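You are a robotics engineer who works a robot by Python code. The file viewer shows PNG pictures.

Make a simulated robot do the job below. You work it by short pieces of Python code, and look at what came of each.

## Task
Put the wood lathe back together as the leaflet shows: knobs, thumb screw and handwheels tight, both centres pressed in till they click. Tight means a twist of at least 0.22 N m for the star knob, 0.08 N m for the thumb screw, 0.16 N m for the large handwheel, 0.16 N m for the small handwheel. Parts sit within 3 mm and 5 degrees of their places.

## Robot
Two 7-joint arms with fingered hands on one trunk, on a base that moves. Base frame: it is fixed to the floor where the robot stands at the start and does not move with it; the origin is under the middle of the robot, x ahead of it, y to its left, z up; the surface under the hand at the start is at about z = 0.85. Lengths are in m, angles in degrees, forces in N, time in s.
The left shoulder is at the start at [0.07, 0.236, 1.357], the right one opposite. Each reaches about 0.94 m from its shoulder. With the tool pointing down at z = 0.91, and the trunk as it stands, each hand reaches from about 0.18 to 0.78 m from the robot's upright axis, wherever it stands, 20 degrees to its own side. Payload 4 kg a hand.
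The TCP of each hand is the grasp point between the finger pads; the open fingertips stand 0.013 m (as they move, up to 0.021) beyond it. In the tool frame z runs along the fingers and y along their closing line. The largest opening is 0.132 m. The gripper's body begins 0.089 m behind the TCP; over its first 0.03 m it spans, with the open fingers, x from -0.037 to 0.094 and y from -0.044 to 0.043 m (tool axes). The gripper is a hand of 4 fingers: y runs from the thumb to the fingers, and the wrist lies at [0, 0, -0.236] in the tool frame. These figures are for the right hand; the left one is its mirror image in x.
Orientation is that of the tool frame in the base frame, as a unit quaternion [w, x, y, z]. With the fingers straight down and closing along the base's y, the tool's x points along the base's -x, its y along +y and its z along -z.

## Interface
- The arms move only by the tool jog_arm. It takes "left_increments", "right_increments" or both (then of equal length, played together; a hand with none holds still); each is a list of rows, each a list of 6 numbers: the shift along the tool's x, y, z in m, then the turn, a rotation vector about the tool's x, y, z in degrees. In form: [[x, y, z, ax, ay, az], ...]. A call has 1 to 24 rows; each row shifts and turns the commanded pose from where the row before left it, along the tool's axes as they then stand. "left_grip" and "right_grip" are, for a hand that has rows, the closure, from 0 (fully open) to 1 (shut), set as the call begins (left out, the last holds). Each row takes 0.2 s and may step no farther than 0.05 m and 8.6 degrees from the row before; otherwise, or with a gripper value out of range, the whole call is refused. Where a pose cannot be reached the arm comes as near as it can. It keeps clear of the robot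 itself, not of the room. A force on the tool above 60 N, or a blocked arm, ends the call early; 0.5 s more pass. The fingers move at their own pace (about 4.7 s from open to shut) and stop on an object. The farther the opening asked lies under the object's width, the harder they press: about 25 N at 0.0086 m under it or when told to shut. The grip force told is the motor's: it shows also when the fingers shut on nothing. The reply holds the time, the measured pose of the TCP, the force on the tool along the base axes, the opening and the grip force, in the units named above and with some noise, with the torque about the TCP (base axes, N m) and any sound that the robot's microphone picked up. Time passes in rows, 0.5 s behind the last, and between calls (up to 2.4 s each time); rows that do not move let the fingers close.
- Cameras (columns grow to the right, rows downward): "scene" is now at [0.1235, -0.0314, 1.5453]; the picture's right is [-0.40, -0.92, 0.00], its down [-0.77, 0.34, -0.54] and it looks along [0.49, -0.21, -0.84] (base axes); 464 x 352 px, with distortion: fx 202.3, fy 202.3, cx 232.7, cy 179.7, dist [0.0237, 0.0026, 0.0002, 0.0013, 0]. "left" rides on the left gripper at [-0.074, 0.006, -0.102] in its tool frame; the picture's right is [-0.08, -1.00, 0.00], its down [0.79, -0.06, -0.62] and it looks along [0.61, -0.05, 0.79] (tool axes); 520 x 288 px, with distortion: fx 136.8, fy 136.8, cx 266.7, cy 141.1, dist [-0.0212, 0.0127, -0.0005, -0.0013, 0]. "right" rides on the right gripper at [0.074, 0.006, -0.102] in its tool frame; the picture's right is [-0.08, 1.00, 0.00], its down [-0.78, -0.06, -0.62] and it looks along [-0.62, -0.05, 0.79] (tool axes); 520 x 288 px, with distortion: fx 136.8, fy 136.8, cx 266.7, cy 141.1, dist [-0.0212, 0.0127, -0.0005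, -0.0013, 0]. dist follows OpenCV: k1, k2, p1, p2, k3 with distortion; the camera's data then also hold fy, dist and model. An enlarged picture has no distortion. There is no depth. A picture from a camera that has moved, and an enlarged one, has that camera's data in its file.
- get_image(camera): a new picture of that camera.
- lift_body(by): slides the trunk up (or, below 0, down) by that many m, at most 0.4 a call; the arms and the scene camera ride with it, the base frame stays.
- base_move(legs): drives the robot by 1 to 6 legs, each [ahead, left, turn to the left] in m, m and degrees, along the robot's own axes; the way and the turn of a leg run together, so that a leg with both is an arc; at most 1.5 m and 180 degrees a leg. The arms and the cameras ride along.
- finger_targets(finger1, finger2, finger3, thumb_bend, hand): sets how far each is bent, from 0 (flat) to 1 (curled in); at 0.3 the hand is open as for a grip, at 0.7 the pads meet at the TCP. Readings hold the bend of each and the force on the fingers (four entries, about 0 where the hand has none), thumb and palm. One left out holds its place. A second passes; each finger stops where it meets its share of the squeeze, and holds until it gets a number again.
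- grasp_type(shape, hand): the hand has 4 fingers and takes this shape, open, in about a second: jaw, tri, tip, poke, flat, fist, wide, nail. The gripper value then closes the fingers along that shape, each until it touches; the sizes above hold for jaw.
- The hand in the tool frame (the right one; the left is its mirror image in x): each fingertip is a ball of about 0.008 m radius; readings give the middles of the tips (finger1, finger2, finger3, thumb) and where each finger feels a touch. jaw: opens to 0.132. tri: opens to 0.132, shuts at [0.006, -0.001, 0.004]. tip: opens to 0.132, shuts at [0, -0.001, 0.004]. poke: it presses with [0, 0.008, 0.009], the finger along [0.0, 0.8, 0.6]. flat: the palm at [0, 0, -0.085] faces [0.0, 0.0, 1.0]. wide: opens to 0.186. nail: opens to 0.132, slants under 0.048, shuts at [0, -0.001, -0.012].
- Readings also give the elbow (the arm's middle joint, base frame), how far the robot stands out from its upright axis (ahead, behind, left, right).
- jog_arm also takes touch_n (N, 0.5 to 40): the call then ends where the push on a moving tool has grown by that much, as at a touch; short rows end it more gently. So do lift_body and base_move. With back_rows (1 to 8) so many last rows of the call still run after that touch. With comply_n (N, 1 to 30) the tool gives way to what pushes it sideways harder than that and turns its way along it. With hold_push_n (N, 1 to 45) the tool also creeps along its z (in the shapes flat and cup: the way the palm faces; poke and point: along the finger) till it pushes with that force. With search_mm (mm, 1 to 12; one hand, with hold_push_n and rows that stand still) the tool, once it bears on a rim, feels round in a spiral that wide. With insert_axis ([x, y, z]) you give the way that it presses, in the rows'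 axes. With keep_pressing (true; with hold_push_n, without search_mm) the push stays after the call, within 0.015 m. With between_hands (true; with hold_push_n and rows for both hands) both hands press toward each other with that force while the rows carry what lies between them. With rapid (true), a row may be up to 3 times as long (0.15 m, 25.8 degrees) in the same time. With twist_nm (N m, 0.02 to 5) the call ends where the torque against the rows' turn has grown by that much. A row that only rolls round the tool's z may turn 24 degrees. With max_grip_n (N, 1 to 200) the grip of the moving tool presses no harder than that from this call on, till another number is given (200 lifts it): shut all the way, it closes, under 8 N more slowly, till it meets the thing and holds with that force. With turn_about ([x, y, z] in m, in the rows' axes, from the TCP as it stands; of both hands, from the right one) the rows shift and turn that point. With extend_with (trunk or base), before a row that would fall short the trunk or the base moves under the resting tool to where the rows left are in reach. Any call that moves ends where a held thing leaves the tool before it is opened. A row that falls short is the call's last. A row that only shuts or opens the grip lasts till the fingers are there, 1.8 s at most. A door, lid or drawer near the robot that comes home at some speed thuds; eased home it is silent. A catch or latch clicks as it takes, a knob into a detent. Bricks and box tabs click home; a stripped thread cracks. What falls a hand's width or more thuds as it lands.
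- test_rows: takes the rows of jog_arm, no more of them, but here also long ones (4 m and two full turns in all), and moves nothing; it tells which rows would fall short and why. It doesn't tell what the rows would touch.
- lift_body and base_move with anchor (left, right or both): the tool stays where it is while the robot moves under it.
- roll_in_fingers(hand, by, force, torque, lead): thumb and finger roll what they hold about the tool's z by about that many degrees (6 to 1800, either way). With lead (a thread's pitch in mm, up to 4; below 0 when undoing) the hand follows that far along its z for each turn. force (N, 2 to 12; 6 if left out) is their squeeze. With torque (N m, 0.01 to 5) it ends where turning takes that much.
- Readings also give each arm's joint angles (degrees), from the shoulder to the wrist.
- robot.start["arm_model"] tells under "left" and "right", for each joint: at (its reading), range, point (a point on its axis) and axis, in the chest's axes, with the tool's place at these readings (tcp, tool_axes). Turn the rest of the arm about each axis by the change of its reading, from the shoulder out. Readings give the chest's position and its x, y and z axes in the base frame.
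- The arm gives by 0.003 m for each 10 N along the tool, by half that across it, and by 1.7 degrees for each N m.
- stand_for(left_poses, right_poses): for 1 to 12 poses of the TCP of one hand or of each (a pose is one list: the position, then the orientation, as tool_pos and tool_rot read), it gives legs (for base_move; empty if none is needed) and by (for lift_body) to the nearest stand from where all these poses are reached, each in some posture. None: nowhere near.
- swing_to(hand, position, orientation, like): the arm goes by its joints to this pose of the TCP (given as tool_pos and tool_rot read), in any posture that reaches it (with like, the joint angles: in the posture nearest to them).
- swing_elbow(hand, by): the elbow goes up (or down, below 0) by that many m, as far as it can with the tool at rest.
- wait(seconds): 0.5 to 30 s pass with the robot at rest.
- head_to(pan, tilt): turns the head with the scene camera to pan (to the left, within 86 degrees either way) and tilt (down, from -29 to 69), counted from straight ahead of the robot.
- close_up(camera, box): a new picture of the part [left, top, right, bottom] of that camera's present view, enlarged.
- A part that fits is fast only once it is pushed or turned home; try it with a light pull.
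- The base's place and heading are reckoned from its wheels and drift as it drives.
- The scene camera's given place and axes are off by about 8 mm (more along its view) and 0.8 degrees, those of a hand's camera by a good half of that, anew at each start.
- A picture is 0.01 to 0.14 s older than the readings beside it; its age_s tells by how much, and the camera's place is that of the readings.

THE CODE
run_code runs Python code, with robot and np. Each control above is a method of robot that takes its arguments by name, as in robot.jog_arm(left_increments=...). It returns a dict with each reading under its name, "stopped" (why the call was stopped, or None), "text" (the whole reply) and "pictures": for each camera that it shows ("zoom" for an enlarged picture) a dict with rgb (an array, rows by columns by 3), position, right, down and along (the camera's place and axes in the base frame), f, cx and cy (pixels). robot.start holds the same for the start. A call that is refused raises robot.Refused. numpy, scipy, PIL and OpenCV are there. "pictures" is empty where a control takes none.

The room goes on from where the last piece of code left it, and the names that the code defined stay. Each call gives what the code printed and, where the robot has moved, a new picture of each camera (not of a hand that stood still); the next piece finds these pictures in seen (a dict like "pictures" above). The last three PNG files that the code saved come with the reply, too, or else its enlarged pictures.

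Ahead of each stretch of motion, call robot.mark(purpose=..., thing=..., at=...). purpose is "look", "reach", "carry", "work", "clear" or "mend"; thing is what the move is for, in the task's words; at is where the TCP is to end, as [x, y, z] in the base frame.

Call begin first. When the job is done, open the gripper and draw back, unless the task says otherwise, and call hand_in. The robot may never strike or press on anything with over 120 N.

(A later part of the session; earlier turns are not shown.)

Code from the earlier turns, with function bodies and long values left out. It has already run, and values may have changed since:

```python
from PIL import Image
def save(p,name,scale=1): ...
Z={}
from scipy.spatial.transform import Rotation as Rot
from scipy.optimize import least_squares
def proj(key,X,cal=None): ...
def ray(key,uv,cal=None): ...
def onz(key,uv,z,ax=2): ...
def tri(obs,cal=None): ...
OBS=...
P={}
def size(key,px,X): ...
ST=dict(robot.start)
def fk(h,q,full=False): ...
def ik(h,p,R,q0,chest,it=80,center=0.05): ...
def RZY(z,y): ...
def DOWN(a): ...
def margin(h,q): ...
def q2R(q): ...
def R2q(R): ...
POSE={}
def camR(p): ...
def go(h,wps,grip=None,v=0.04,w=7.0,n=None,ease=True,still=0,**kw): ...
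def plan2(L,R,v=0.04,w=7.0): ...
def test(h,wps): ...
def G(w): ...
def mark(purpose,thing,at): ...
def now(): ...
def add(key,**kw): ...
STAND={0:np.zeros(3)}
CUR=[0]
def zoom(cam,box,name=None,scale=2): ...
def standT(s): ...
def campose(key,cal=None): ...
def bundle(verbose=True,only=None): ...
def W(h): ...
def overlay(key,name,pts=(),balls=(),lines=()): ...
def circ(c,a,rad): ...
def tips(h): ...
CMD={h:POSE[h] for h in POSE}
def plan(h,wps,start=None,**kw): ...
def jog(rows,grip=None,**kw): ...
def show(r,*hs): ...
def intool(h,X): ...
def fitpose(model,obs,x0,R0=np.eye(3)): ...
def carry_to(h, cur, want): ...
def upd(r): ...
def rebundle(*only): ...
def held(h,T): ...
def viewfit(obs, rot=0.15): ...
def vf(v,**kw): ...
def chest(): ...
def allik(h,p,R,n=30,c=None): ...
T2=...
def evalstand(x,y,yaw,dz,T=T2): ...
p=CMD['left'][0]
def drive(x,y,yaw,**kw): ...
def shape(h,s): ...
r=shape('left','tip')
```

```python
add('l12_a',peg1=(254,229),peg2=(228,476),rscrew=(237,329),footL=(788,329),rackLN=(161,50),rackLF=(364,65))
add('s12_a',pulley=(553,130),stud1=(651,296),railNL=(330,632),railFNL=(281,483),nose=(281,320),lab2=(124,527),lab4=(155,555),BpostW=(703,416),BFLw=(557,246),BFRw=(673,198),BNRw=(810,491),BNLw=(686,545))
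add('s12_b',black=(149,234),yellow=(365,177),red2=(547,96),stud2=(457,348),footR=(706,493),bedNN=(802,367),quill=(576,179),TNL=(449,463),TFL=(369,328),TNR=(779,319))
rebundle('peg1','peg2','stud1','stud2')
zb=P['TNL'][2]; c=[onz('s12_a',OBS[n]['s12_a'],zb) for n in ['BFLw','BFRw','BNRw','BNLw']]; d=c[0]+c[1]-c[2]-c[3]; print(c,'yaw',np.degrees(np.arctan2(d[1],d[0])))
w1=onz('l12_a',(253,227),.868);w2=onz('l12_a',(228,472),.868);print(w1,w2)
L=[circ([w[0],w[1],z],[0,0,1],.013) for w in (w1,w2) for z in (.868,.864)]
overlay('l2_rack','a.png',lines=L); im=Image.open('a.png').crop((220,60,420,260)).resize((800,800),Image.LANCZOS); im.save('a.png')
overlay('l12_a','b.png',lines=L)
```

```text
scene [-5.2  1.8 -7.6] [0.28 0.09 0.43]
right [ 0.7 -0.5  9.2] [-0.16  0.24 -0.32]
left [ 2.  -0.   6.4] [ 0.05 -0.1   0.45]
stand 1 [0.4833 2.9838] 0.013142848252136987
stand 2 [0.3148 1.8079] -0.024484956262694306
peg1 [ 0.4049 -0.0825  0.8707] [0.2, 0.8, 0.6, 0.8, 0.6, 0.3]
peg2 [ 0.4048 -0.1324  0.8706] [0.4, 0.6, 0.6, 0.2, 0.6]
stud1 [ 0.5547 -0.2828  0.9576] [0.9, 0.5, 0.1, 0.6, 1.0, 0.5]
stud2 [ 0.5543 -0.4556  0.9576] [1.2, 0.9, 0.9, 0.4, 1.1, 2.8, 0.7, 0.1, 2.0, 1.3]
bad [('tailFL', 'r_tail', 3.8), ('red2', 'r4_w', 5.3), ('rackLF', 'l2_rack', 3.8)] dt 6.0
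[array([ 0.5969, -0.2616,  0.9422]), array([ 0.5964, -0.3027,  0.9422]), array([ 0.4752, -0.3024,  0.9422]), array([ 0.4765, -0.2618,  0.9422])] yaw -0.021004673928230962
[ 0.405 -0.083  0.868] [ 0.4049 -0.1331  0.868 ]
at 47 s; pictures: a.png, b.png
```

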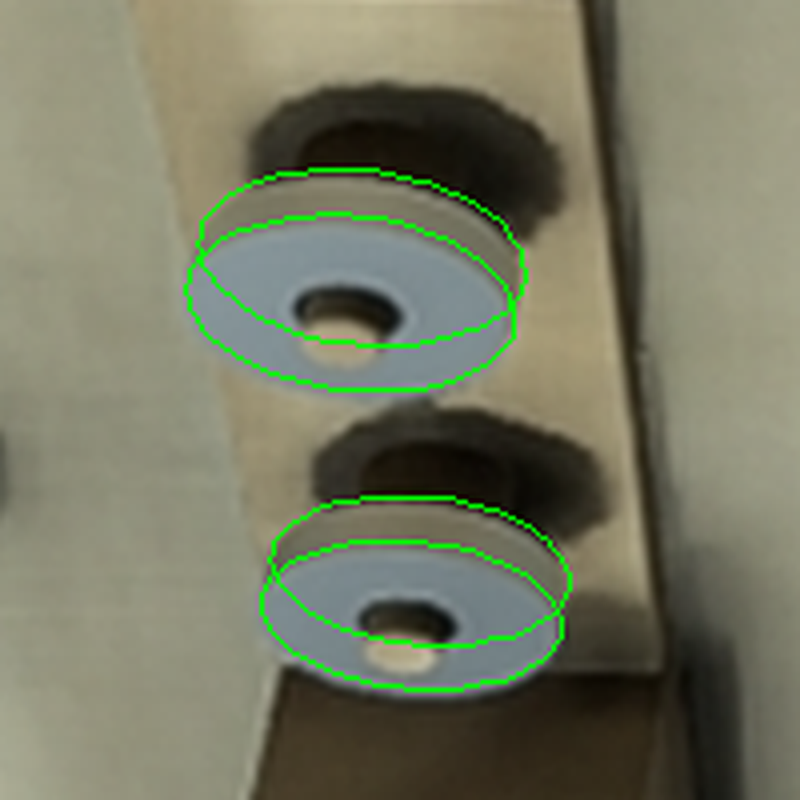

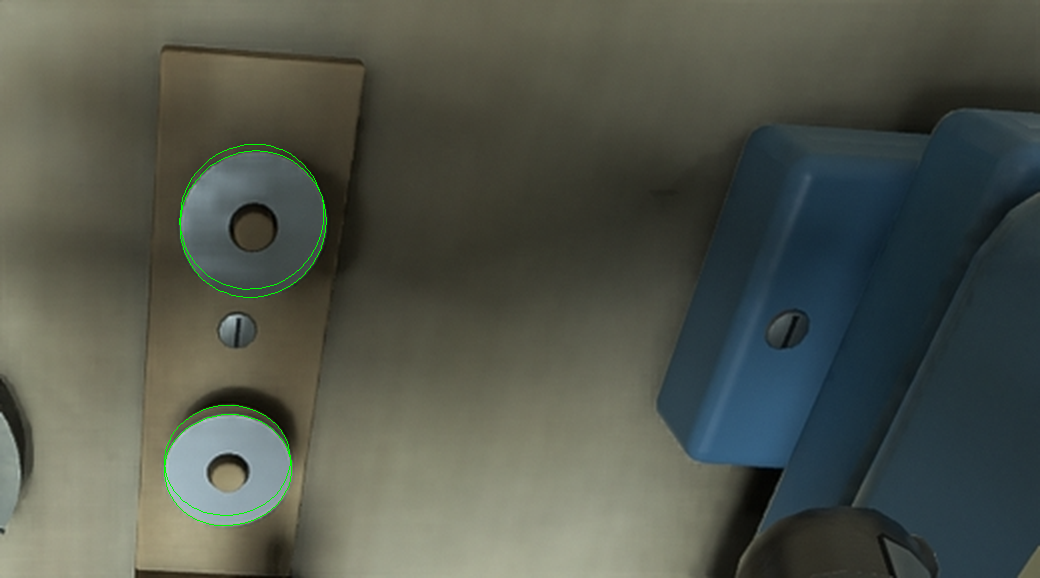

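```python
def precise(h,p,R=None,pre=None,grip=None,v=.03,n=None,via=(),n2=3,**kw):
    # go to p+pre, then finish the last bit with the measured lag taken out
    p=np.array(p,float)
    r=go(h,list(via)+[(p+pre,R)],grip=grip,v=v,n=n,still=1)
    if r['stopped']: return r
    return finish(h,p,n=n2,**kw)
def finish(h,p,R=None,n=3,still=0,**kw):
    e=CMD[h][0]-POSE[h][0]; p=np.array(p,float)
    return go(h,[(p+e,R)],n=n,ease=False,still=still,**kw)
tw=np.array([w1[0]-0.0005,w1[1],.871])
mark('reach','washer',tw)
r=precise('left',tw,DOWN(180),pre=[0,0,.015],grip=G(.042),n=14,touch_n=3)
print(r['left_fingertips'])
Z['l13_a']=zoom('left',[205,95,325,162],'a.png'); overlay('l13_a','a.png',lines=L,balls=[(t,.008) for t in tips('left')])
```

```text
t 49.7 stopped: None
  * left joints allow a turn about the tool's z of [170.0, -170.0]
  left pos [ 0.4052 -0.0831  0.8858] cmd-pos [-0.7  0.1  0.2] z [ 0.0025  0.003  -1.    ] y [-1.      0.002  -0.0025]
   F [-0.2, -0.4, 0.9] M [0.0, -0.03, 0.0] w 0.0421 gf 0.2 ff [0.0, 0.1, 0.1, 0.0, 0.0, 0.0] q [89.3, 38.8, -125.9, 130.4, -61.1, -23.5, -0.6]
t 50.7 stopped: None
  * left joints allow a turn about the tool's z of [170.0, -180.0]
  left pos [ 0.4057 -0.0835  0.8709] cmd-pos [-1.9  0.5  0.2] z [ 0.0032  0.0029 -1.    ] y [-1.      0.0018 -0.0032]
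   F [0.2, 0.2, 0.4] M [0.0, -0.03, -0.02] w 0.0421 gf 0.1 ff [0.1, 0.0, 0.0, 0.0, 0.0, 0.0] q [87.1, 38.4, -126.5, 128.3, -59.7, -24.9, -2.4]
[[-0.0234, 0.1022, -0.0128], [-0.0002, 0.0281, 0.0056], [0.0234, 0.1032, -0.0132], [0.0004, -0.0312, 0.0028]]
at 51 s; pictures: scene, left, a.png
```

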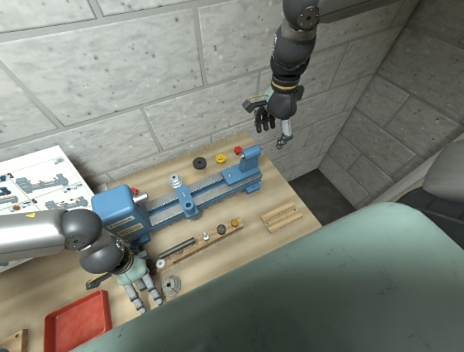

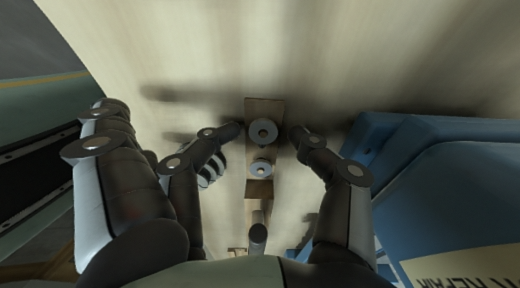

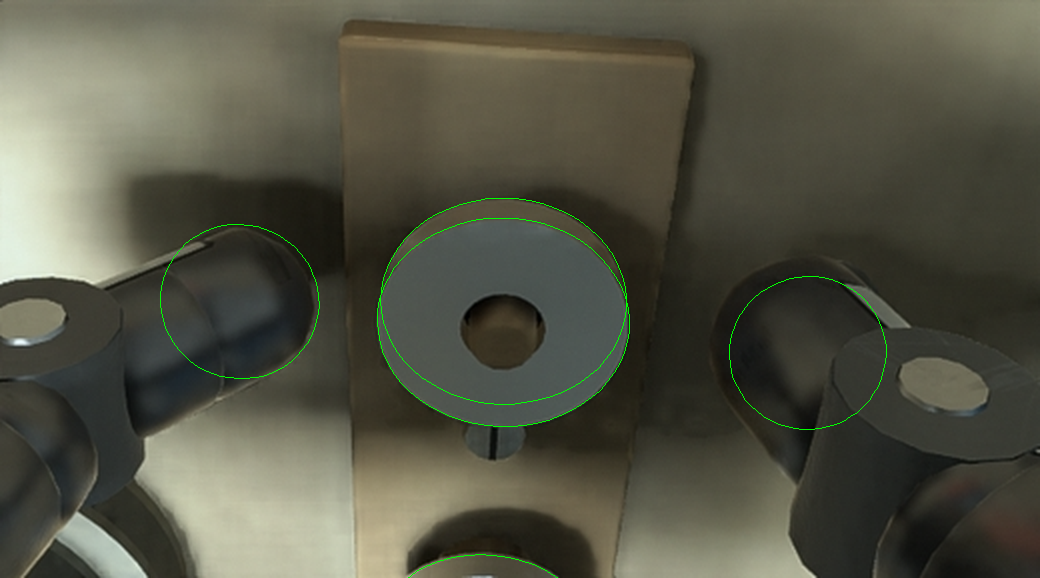

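```python
r=jog({'left':np.zeros((1,6))},{'left':1.0},max_grip_n=8)
print(r['left_fingertips'])
mark('carry','washer',[.5547,-.2828,.957])
p=CMD['left'][0]
r=go('left',[(p+[0,0,0.024],None)],v=.008)
Z['l14_a']=zoom('left',[205,95,325,162],'a.png')
```

```text
t 52.4 stopped: None
  * left_mean force [0.02, -0.2, 0.22]
  * left_touch [None, [-0.0015, 0.012, 0.0051], None, [-0.0006, -0.0142, 0.0032]]
  * left joints allow a turn about the tool's z of [170.0, -180.0]
  left pos [ 0.4052 -0.0839  0.8711] cmd-pos [-1.5  1.   0.1] z [ 0.0031  0.0022 -1.    ] y [-1.      0.0019 -0.0031]
   F [-0.7, -0.8, 0.4] M [0.02, -0.01, 0.0] w 0.0219 gf 3.3 ff [0.0, 6.4, 0.0, 0.0, 6.1, 0.0] q [87.1, 38.4, -126.4, 128.4, -59.6, -24.9, -2.4]
[[-0.0228, 0.0932, -0.0057], [-0.0002, 0.0179, 0.0048], [0.0228, 0.0934, -0.005], [0.0, -0.0209, 0.0025]]
t 53.6 stopped: None
  * left_touch [None, [-0.0016, 0.012, 0.0048], None, [-0.0006, -0.0142, 0.0038]]
  * left joints allow a turn about the tool's z of [170.0, -170.0]
  left pos [ 0.4055 -0.0839  0.896 ] cmd-pos [-1.7  1.  -0.9] z [ 0.003   0.0017 -1.    ] y [-1.      0.0005 -0.003 ]
   F [-1.2, -0.3, -0.3] M [0.01, -0.03, -0.02] w 0.0227 gf 3.5 ff [0.1, 3.3, 0.1, 0.0, 3.4, 0.0] q [90.1, 39.3, -125.0, 131.5, -62.4, -22.6, 0.3]
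at 54 s; pictures: scene, left, a.png
```

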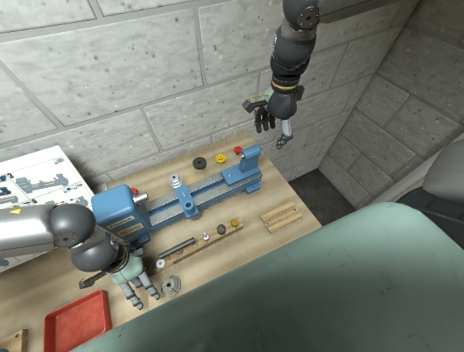

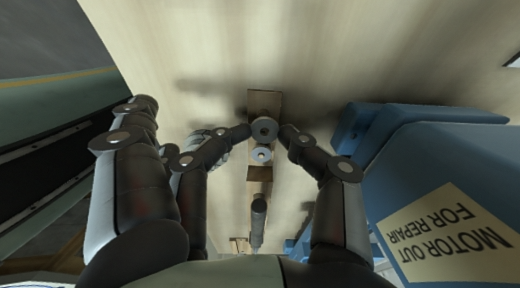

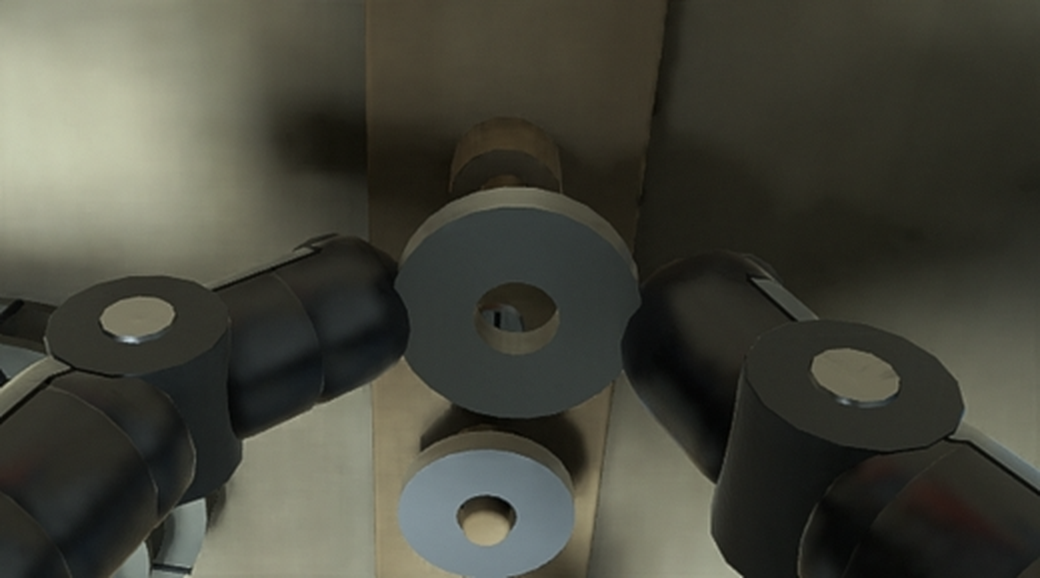

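```python
def ontool(h,key,uv,z):
    o,d=ray(key,uv); p,R=POSE[h]; o=(o-p)@R; d=d@R; return o+d*(z-o[2])/d[2]
wt=ontool('left','l14_a',(516,318),.0026); print(wt)
Rw=DOWN(255); tw=P['stud1']+[0,0,.004+.004]-Rw@wt
p=CMD['left'][0]
r=precise('left',tw,Rw,pre=[0,0,.012],via=[([.408,-.088,.955],DOWN(182)),([.43,-.17,1.005],DOWN(205)),([.49,-.27,1.018],DOWN(243))],v=.03,n2=2,still=1)
Z['l15_a']=zoom('left',[205,95,325,162],'a.png'); print(proj('l15_a',P['stud1']),proj('l15_a',POSE['left'][0]+POSE['left'][1]@wt))
Z['s15_a']=zoom('scene',[150,165,227,223],'b.png')
```

```text
[-0.0021 -0.0005  0.0026]
t 57.5 stopped: None
  * left_touch [None, [-0.0009, 0.011, 0.0047], None, [-0.0025, -0.0134, 0.0041]]
  * left joints allow a turn about the tool's z of [260.0, -100.0]
  left pos [ 0.5576 -0.2865  0.9804] cmd-pos [-1.   2.7 -0.3] z [ 0.0032  0.0028 -1.    ] y [-0.2619 -0.9651 -0.0036]
   F [0.7, 0.0, 0.0] M [0.02, 0.03, 0.02] w 0.0209 gf 3.7 ff [0.0, 2.8, 0.0, 0.0, 2.6, 0.1] q [98.5, 7.2, -112.4, 94.3, -68.3, 6.5, 75.3]
t 58.2 stopped: None
  * left_touch [None, [-0.0011, 0.0113, 0.0057], None, [-0.0015, -0.0133, 0.0047]]
  * left joints allow a turn about the tool's z of [260.0, -100.0]
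  left pos [ 0.5565 -0.2828  0.9691] cmd-pos [-0.9  1.7 -1.1] z [ 0.0034  0.0008 -1.    ] y [-0.2609 -0.9654 -0.0017]
   F [0.1, -0.3, -0.9] M [-0.01, 0.01, 0.01] w 0.0215 gf 3.7 ff [0.0, 2.9, 0.0, 0.1, 2.8, 0.0] q [97.3, 7.4, -113.1, 94.0, -67.5, 5.3, 74.9]
[507.8898 273.529 ] [516.2826 317.8005]
at 58 s; pictures: scene, left, a.png, b.png
```

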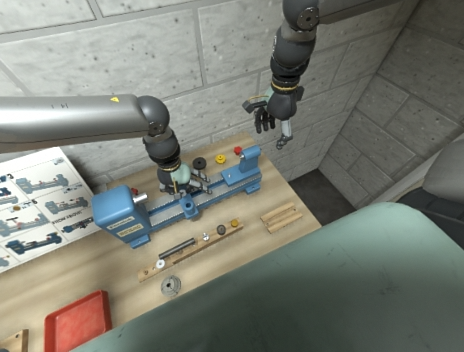

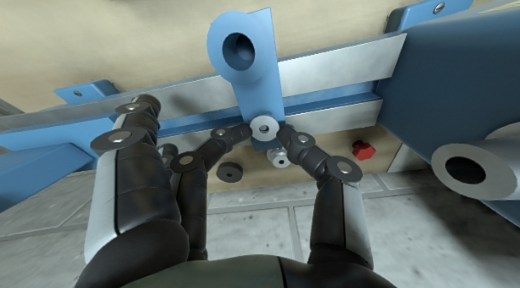

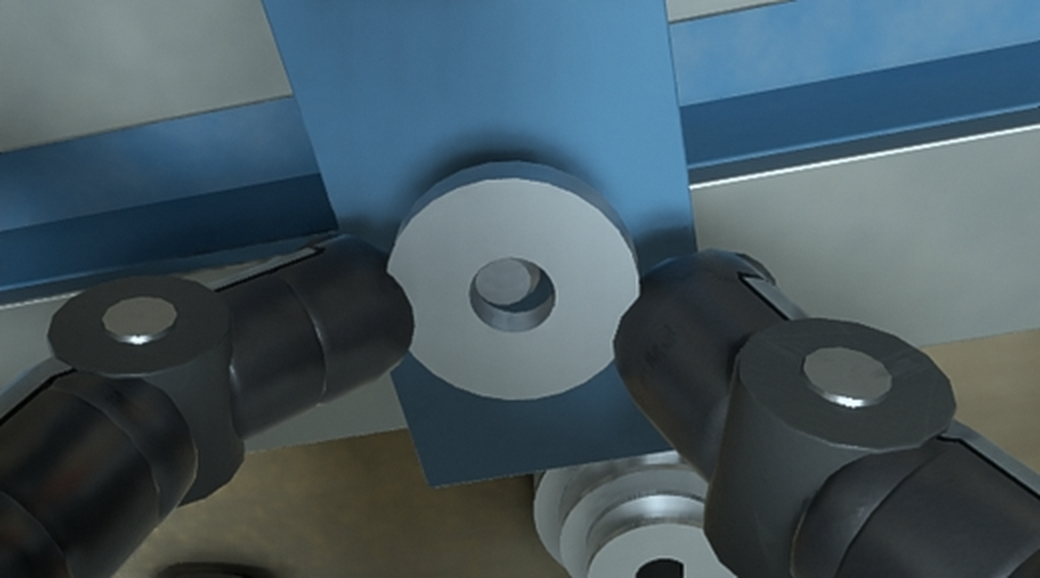

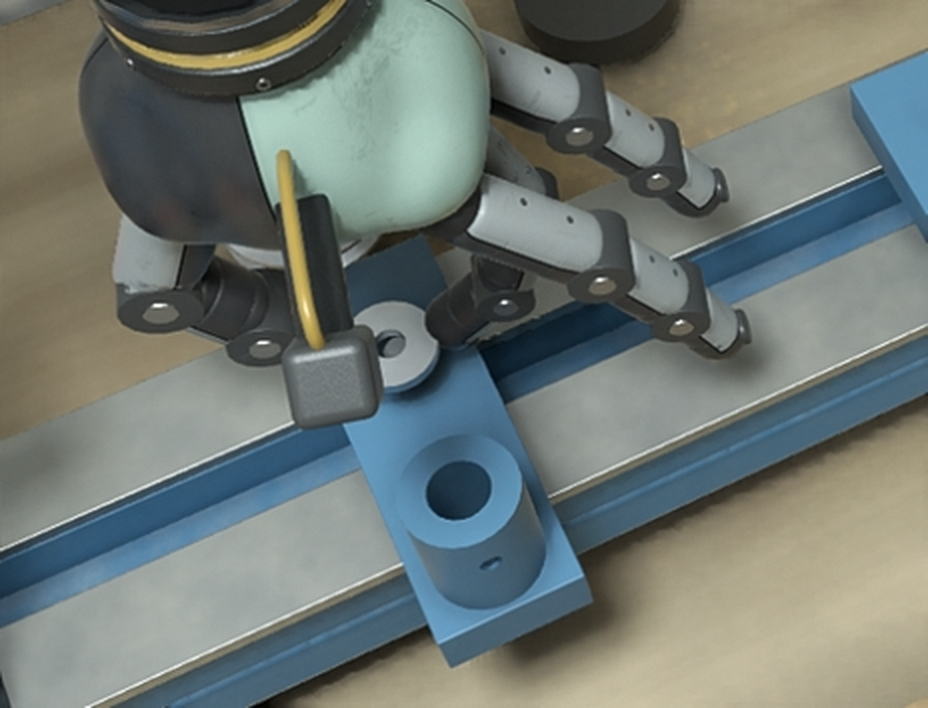

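```python
Z['l15_b']=zoom('left',[205,95,325,162],'a.png')
wc=tri(dict(l15_a=(512,294),s15_a=(390,343))); print(wc,intool('left',wc),proj('l15_a',wc),proj('s15_a',wc))
st=onz('l15_a',(504,282),P['stud1'][2]); print(st,P['stud1'])
def fitcircle(obs,rad,c0,n0=[0,0,1],free_n=True):
    n0=np.array(n0,float); e1=np.cross(n0,[.3,.5,.81]);e1/=np.linalg.norm(e1);e2=np.cross(n0,e1)
    def res(x):
        n=n0+x[3]*e1+x[4]*e2;n/=np.linalg.norm(n);out=[x[3]*(.2 if free_n else 1e3),x[4]*(.2 if free_n else 1e3)]
        for k,pts in obs.items():
            for uv in pts:
                o,d=ray(k,uv); X=o+d*((x[:3]-o)@n)/(d@n); out.append((np.linalg.norm(X-x[:3])-rad)*1e4)
        return out
    s=least_squares(res,np.r_[c0,0,0],x_scale=1e-3); n=n0+s.x[3]*e1+s.x[4]*e2
    print('circle',s.x[:3],n/np.linalg.norm(n),'res',np.round(s.fun[2:]/10,2)); return s.x[:3],n/np.linalg.norm(n)
fitcircle({'l15_a':[(512,178),(525,400),(388,272),(639,290),(425,208),(600,207),(440,370),(595,378)]},.013,wc)
```

```text
[ 0.5531 -0.282   0.9642] [-0.0035  0.      0.0049] [511.8014 293.2821] [389.8597 342.7574]
[ 0.5557 -0.2834  0.9576] [ 0.5547 -0.2828  0.9576]
circle [ 0.5534 -0.2817  0.9641] [-0.0865 -0.0807  0.993 ] res [-0.12  0.16  0.24 -0.2  -0.14  0.25 -0.24  0.02]
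at 58 s; pictures: a.png
```

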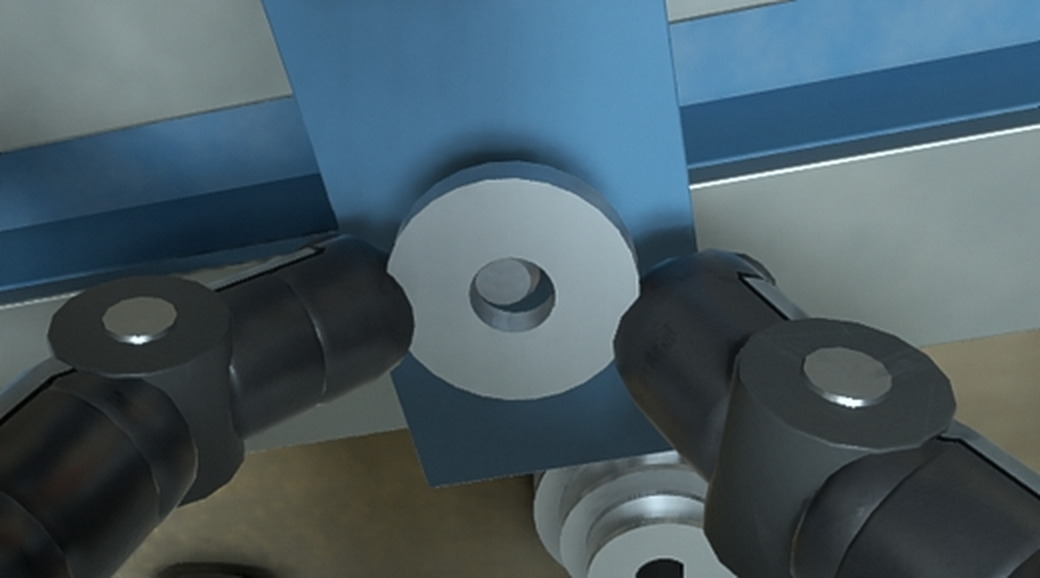

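```python
c=CMD['left'][0]+[0.0021,-0.0014,0]
r=go('left',[(c+[0,0,-0.0005],None),(c+[0,0,-0.0105],None)],v=.002,ease=False,touch_n=2.5)
Z['l16_a']=zoom('left',[205,95,325,162],'a.png')
```

```text
t 60.1 stopped: None
  * left_touch [None, [-0.0011, 0.0108, 0.0047], None, [-0.0015, -0.0129, 0.0044]]
  * left joints allow a turn about the tool's z of [260.0, -100.0]
  left pos [ 0.5583 -0.2838  0.9589] cmd-pos [-0.5  1.2 -1.5] z [ 0.0023  0.0032 -1.    ] y [-0.2607 -0.9654 -0.0036]
   F [-0.1, -0.4, -0.3] M [0.01, 0.04, 0.01] w 0.0215 gf 3.7 ff [0.0, 3.1, 0.0, 0.1, 2.5, 0.0] q [96.1, 6.9, -113.8, 92.6, -66.8, 4.7, 74.1]
at 60 s; pictures: scene, left, a.png
```

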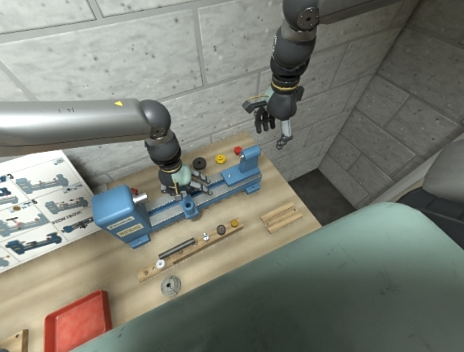

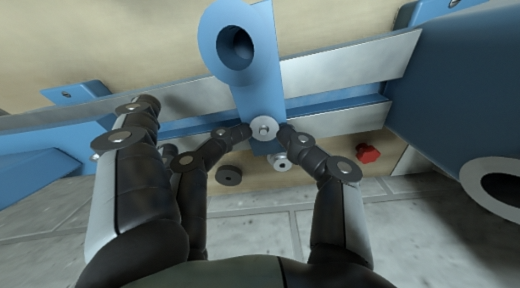

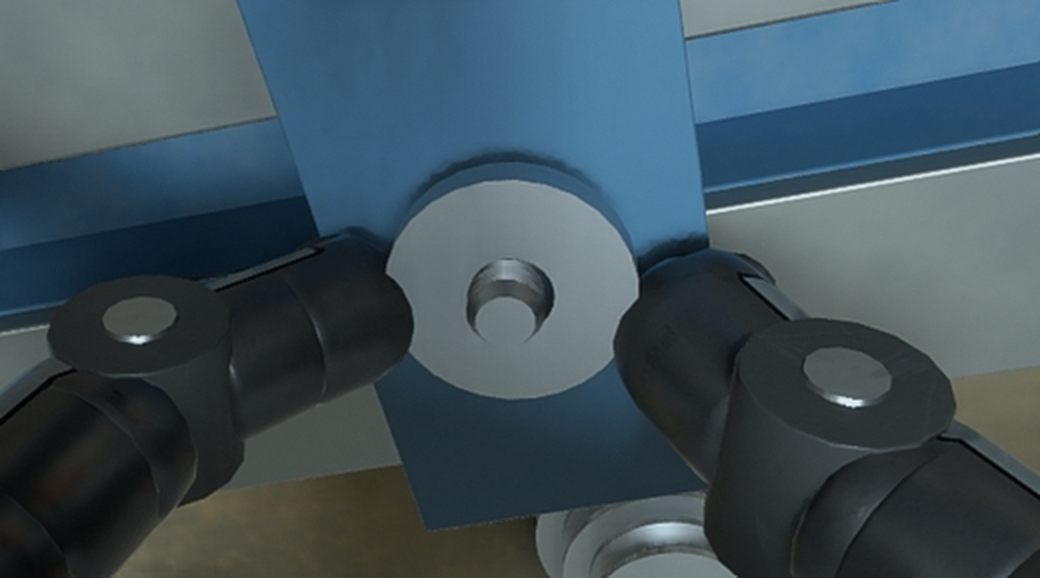

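```python
Z['l16_b']=zoom('left',[320,125,410,175],'b.png')
mark('clear','washer',CMD['left'][0]+[0,0,.05])
r=jog({'left':np.array([[0,0,0.001,0,0,0]]+[[0]*6]*2)},{'left':G(.042)})
Z['l17_a']=zoom('left',[205,85,325,152],'a.png')
Rw=DOWN(155); tw=np.array([w2[0],w2[1]+.0003,.8705])-Rw@[0,-0.001,0]
mark('reach','washer',tw)
p=CMD['left'][0]
r=precise('left',tw,Rw,pre=[0,0,.014],via=[(p+[0,0,.05],None),([.49,-.25,1.02],DOWN(222)),([.415,-.14,.985],DOWN(165)),(tw+[0,0,.075],Rw)],v=.03,touch_n=3)
Z['l18_a']=zoom('left',[205,95,325,162]); overlay('l18_a','c.png',lines=L,balls=[(t,.008) for t in tips('left')])
```

```text
t 62.2 stopped: None
  * left_mean force [-0.1, -0.09, 0.61]
  * left joints allow a turn about the tool's z of [260.0, -100.0]
  left pos [ 0.5596 -0.2854  0.9561] cmd-pos [-1.9  2.9  0.4] z [ 0.0042  0.0027 -1.    ] y [-0.2622 -0.965  -0.0037]
   F [-0.1, -1.2, -0.2] M [-0.01, 0.0, -0.03] w 0.0434 gf 0.1 ff [0.0, 0.0, 0.0, 0.1, 0.0, 0.0] q [96.0, 6.8, -113.8, 92.5, -66.7, 4.6, 74.1]
t 66.9 stopped: None
  * left joints allow a turn about the tool's z of [160.0, -190.0]
  left pos [ 0.4048 -0.1327  0.8853] cmd-pos [-0.8  0.3 -0.8] z [-0.0023  0.0035 -1.    ] y [-0.9068  0.4215  0.0035]
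   F [0.8, 0.7, 0.6] M [0.0, 0.01, -0.02] w 0.0433 gf 0.1 ff [0.0, 0.1, 0.1, 0.0, 0.1, 0.0] q [91.8, 26.8, -127.6, 127.9, -58.7, -20.3, -16.2]
t 68.0 stopped: None
  * left joints allow a turn about the tool's z of [160.0, -190.0]
  left pos [ 0.4036 -0.1304  0.8709] cmd-pos [-0.4 -1.8 -1.2] z [-0.0024  0.0012 -1.    ] y [-0.9073  0.4205  0.0027]
   F [0.2, 0.7, 0.2] M [-0.03, 0.01, 0.01] w 0.0433 gf 0.1 ff [0.0, 0.0, 0.1, 0.0, 0.1, 0.0] q [88.1, 27.5, -126.9, 125.6, -58.8, -22.4, -18.7]
at 68 s; pictures: scene, left, b.png, a.png, c.png
```

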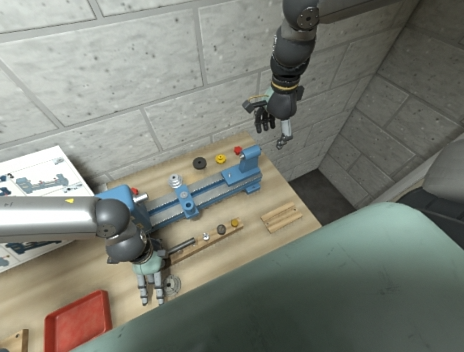

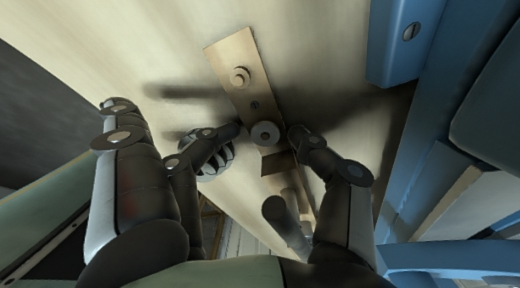

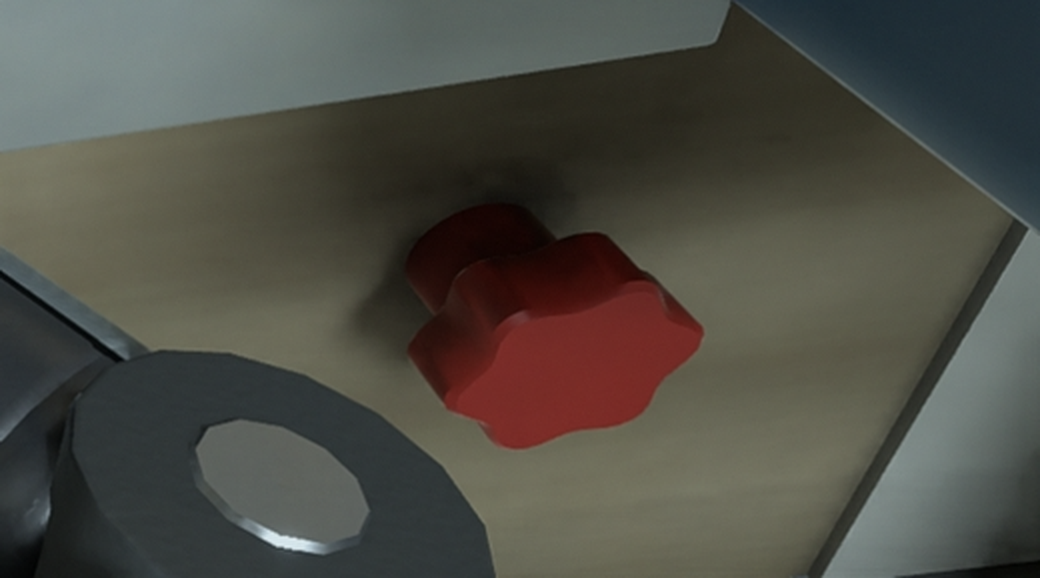

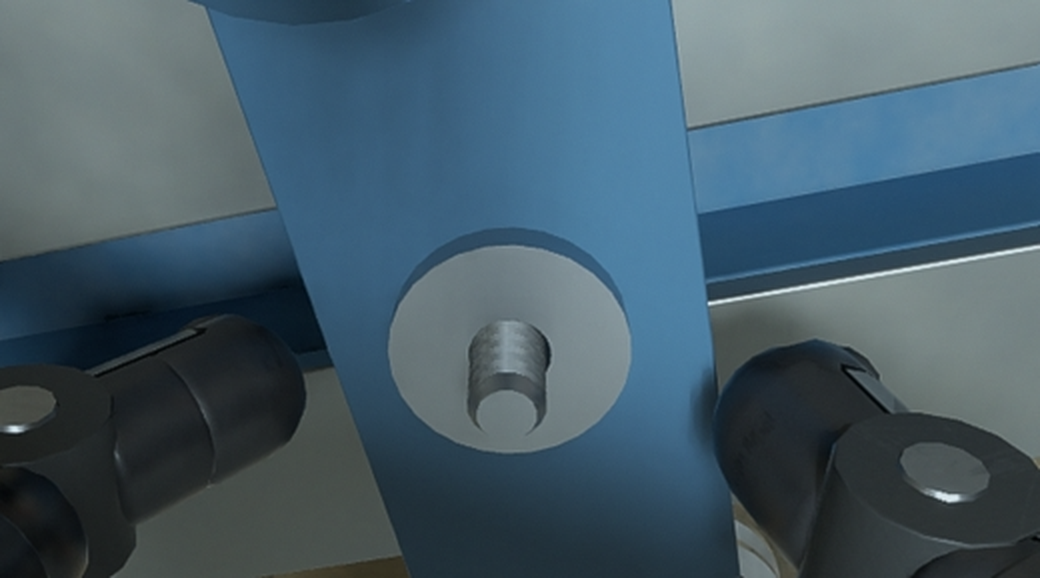

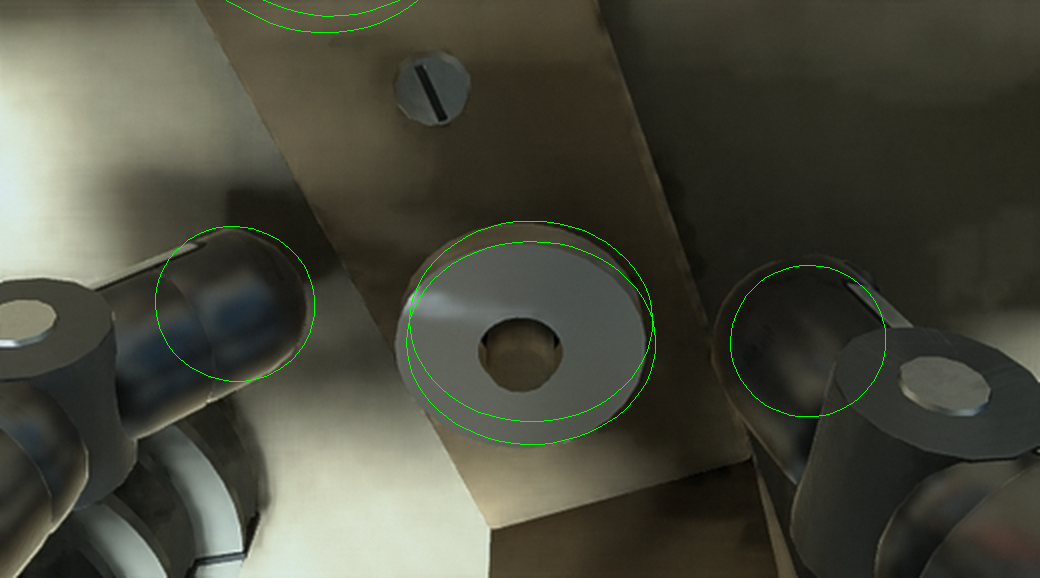

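```python
print(ontool('left','l18_a',(521,349),.0024))
r=jog({'left':np.array([[0.0008,0,-0.0005,0,0,0],[0]*6])},{'left':1.0},max_grip_n=9)
if not r.get('left_touch') or r['left_width']>.027: r=jog({'left':np.zeros((2,6))})
mark('carry','washer',[.5543,-.4556,.957])
p=CMD['left'][0]
r=go('left',[(p+[0,0,0.024],None)],v=.008)
Z['l19_a']=zoom('left',[205,95,325,162],'a.png')
```

```text
[ 0.0016 -0.0012  0.0024]
t 70.1 stopped: None
  * left_touch [None, [0.0008, 0.0125, 0.0036], [0.0257, 0.0803, -0.001], [-0.0003, -0.0123, 0.0027]]
  * left joints allow a turn about the tool's z of [160.0, -190.0]
  left pos [ 0.4048 -0.1326  0.8714] cmd-pos [-1.9 -0.3 -1.2] z [-0.0015  0.0017 -1.    ] y [-0.9076  0.4198  0.0021]
   F [0.3, 0.4, -0.6] M [0.02, 0.04, 0.0] w 0.0218 gf 9.1 ff [0.0, 7.2, 0.4, 0.0, 7.1, 0.1] q [88.2, 27.3, -126.8, 125.7, -58.9, -22.4, -18.4]
t 71.3 stopped: None
  * left_touch [None, [0.0007, 0.0125, 0.0039], None, [-0.0007, -0.0129, 0.0024]]
  * left joints allow a turn about the tool's z of [160.0, -190.0]
  left pos [ 0.4037 -0.1322  0.8948] cmd-pos [-0.8 -0.7 -0.6] z [ 0.0001  0.003  -1.    ] y [-0.9083  0.4182  0.0012]
   F [0.0, -0.8, -0.7] M [0.0, -0.01, -0.05] w 0.0218 gf 9.1 ff [0.0, 7.2, 0.0, 0.0, 7.2, 0.0] q [91.0, 28.0, -125.2, 128.8, -61.2, -20.3, -15.7]
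at 71 s; pictures: scene, left, a.png
```

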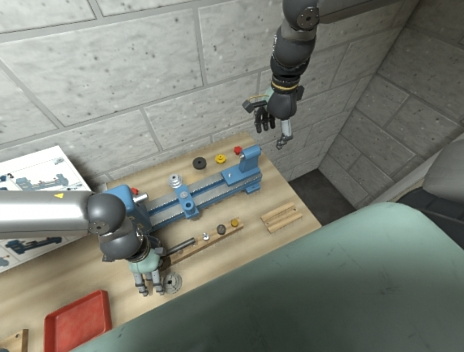

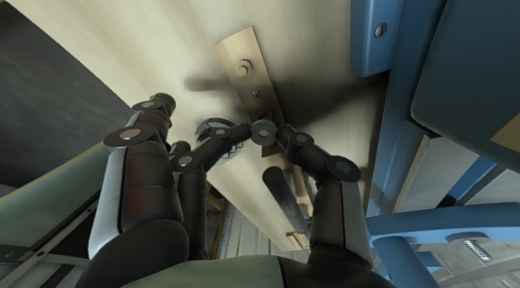

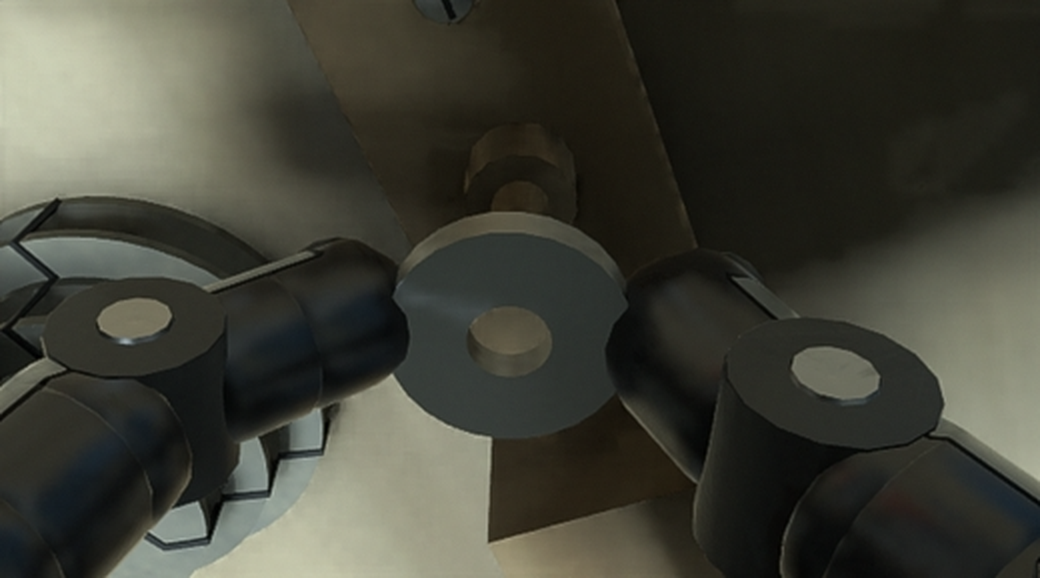

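```python
r=go('left',[([.405,-.128,.965],DOWN(158)),([.44,-.2,1.02],DOWN(174)),([.51,-.255,1.03],DOWN(188))],v=.03)
r=drive(.08,-.35,-12)
Z['s20_a']=zoom('scene',[85,195,175,263],'a.png')
Z['s20_b']=zoom('scene',[95,245,185,313],'b.png')
Z['l20_a']=zoom('left',[205,85,365,175],'c.png')
```

```text
t 73.7 stopped: None
  * left_touch [None, [-0.0001, 0.0127, 0.0045], None, [0.0, -0.0124, 0.0031]]
  * left joints allow a turn about the tool's z of [200.0, -150.0]
  left pos [ 0.51   -0.2573  1.0298] cmd-pos [-0.   2.3  0.2] z [-0.0047  0.0078 -1.    ] y [-0.9901 -0.1402  0.0036]
   F [0.3, 0.4, 0.1] M [-0.01, -0.05, -0.01] w 0.0219 gf 9.0 ff [0.0, 7.2, 0.0, 0.1, 7.2, 0.0] q [104.8, 13.1, -109.5, 109.6, -70.4, 8.4, 17.2]
[0.022747499980701868, -0.10008626469431978, -8.185451450628156]
t 75.5 stopped: None
  * left_touch [None, [-0.0009, 0.0122, 0.0043], None, [-0.0003, -0.0114, 0.0031]]
  left pos [ 0.5132 -0.4235  1.0305] cmd-pos [0. 0. 0.] z [-0.0023  0.0059 -1.    ] y [-1.      0.0033  0.0023]
   F [0.2, 0.2, 0.1] M [0.0, 0.0, -0.01] w 0.0219 gf 9.2 ff [0.0, 7.2, 0.1, 0.0, 7.2, 0.0] q [104.9, 13.3, -109.5, 109.8, -70.3, 8.2, 17.3]
  right pos [ 0.4642 -0.7399  1.1271] cmd-pos [0. 0. 0.] z [-0.0032  0.0049 -1.    ] y [ 0.9772 -0.2122 -0.0042]
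   F [-0.3, -0.4, -0.3] M [0.01, -0.01, -0.04] w 0.0592 gf 0.1 ff [0.0, 0.0, 0.0, 0.0, 0.1, 0.0] q [-38.7, 133.0, 38.0, 120.4, -64.9, 22.8, 153.3]
[0.0784, -0.3487, -12.2] [0.0809, -0.3558, 1.3564]
at 75 s; pictures: scene, right, left, a.png, b.png, c.png
```

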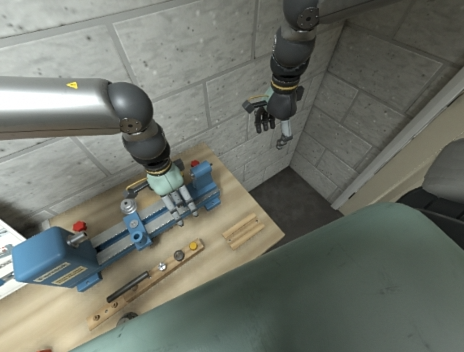

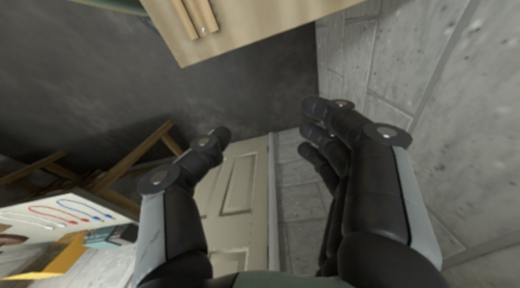

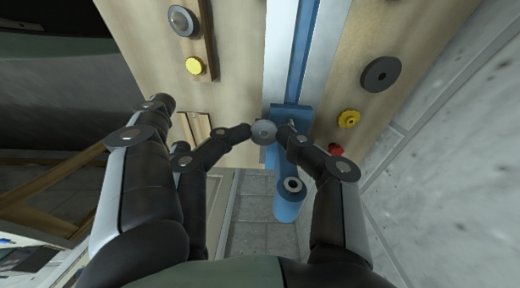

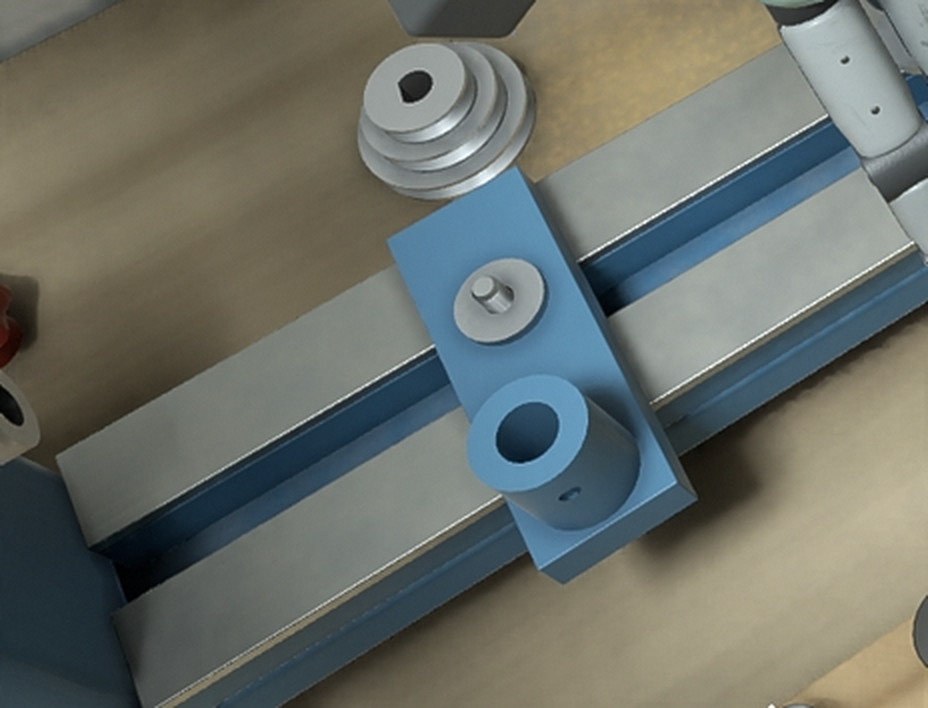

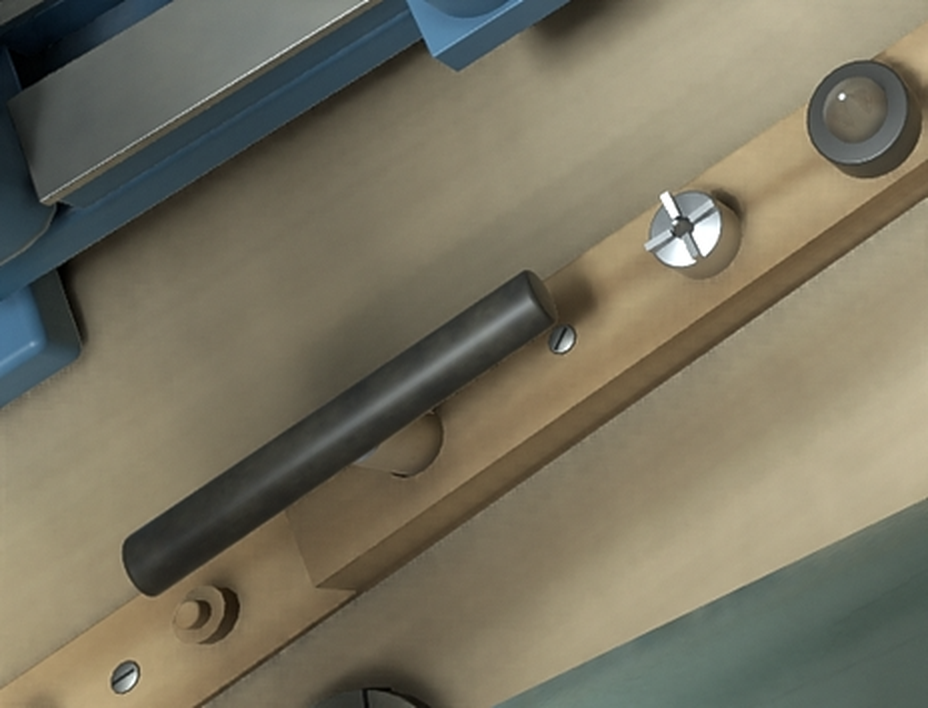

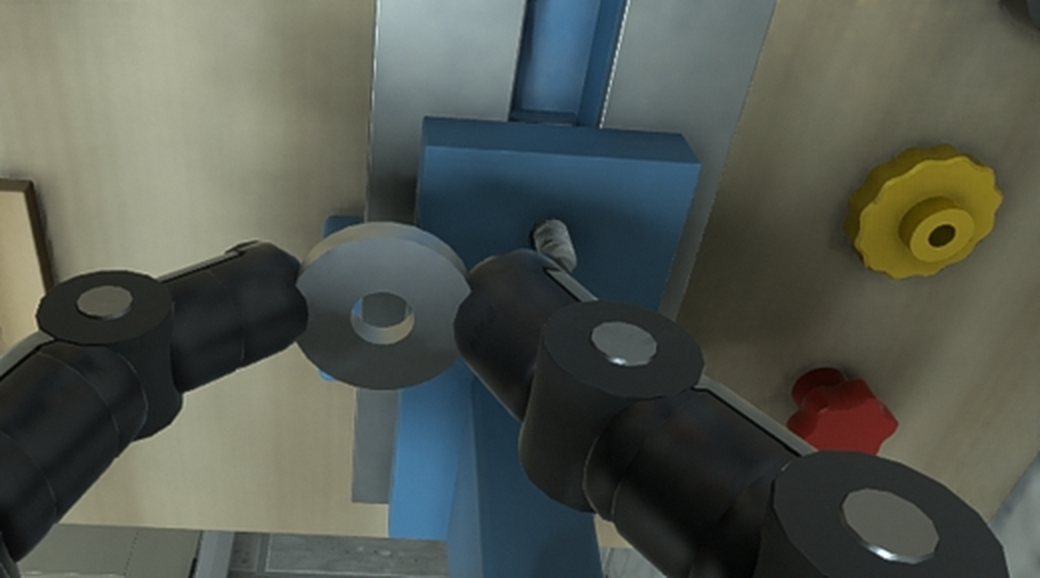

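```python
add('s20_a',pulley=(416,86),stud1=(483,288),railFNL=(88,546),BpostW=(527,432),BFLw=(387,241),BFRw=(516,167),BNRw=(680,483),BNLw=(538,569),Bth=(569,494)); add('s12_a',Bth=(731,479))
add('s20_b',livetip=(842,97),rscrew2=(562,338),rscrew=(124,677),peg2=(189,612),railNL=(44,200))
add('l20_a',TNL=(425,146),TFL=(699,164),yellow=(942,236))
Z['l20_b']=zoom('left',[320,45,430,106],'c.png')
rebundle('stud1','stud2','BpostW','Bth','quill')
wt=ontool('left','l20_a',(382,318),.0017); print(wt)
Rw=DOWN(180); tw=P['stud2']+[0,0,.004+.004]-Rw@wt
r=precise('left',tw,Rw,pre=[0,0,.010],via=[(tw+[-.005,.008,.035],Rw)],v=.02,n2=2,still=1,touch_n=3)
Z['l21_a']=zoom('left',[205,95,325,162],'a.png'); print(proj('l21_a',P['stud2']),proj('l21_a',POSE['left'][0]+POSE['left'][1]@wt))
Z['s21_a']=zoom('scene',[140,160,217,218],'b.png')
```

```text
scene [-4.8  1.5 -7.8] [0.26 0.05 0.43]
right [ 0.7 -0.5  9.1] [-0.16  0.25 -0.33]
left [ 2.1 -0.1  6.3] [ 0.04 -0.12  0.45]
stand 1 [0.5419 2.889 ] 0.02527696203819183
stand 2 [0.3225 1.7317] -0.010233130295770642
stand 3 [0.5073 2.2062] 0.10119733342239248
stud1 [ 0.5546 -0.2827  0.9579] [1.1, 0.7, 0.4, 0.5, 1.1, 0.7, 2.2]
stud2 [ 0.5542 -0.4556  0.9578] [1.4, 0.7, 0.9, 0.4, 1.2, 3.0, 0.6, 0.2, 1.7, 1.1]
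quill [ 0.5537 -0.4994  1.0249] [0.3, 1.0, 0.2, 0.3]
BpostW [ 0.4924 -0.282   0.9841] [0.2, 0.2]
Bth [ 0.4764 -0.282   0.9707] [0.1, 0.1]
bad [('tailFL', 'r_tail', 3.8), ('red2', 'r_wheels', 3.5), ('red2', 'r4_w', 5.4), ('rackLF', 'l2_rack', 3.8)] dt 4.9
[0.0001 0.0002 0.0017]
t 76.9 stopped: None
  * left_touch [None, [0.0005, 0.0118, 0.0047], None, [-0.0009, -0.0122, 0.0023]]
  * left joints allow a turn about the tool's z of [200.0, -170.0]
  left pos [ 0.5552 -0.4562  0.9771] cmd-pos [-0.8  0.6  0.4] z [ 0.0043  0.0027 -1.    ] y [-1.      0.0002 -0.0043]
   F [0.0, 0.2, 0.3] M [0.02, -0.03, 0.04] w 0.0219 gf 9.1 ff [0.0, 7.2, 0.0, 0.0, 7.2, 0.1] q [98.9, 7.2, -113.6, 94.9, -67.0, 6.6, 9.1]
t 77.9 stopped: None
  * left_touch [None, [0.0005, 0.0123, 0.0039], None, [0.0003, -0.012, 0.0025]]
  * left joints allow a turn about the tool's z of [200.0, -170.0]
  left pos [ 0.5541 -0.4548  0.9677] cmd-pos [-0.5 -0.2  0.2] z [ 0.0045  0.0038 -1.    ] y [-1.     -0.0002 -0.0045]
   F [-0.4, 0.0, 0.2] M [0.01, -0.02, -0.04] w 0.0219 gf 8.6 ff [0.0, 7.2, 0.0, 0.0, 7.2, 0.0] q [98.0, 6.9, -114.2, 94.5, -66.4, 5.7, 8.9]
[510.5113 303.3988] [507.2943 340.4936]
at 78 s; pictures: scene, left, c.png, a.png, b.png
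```

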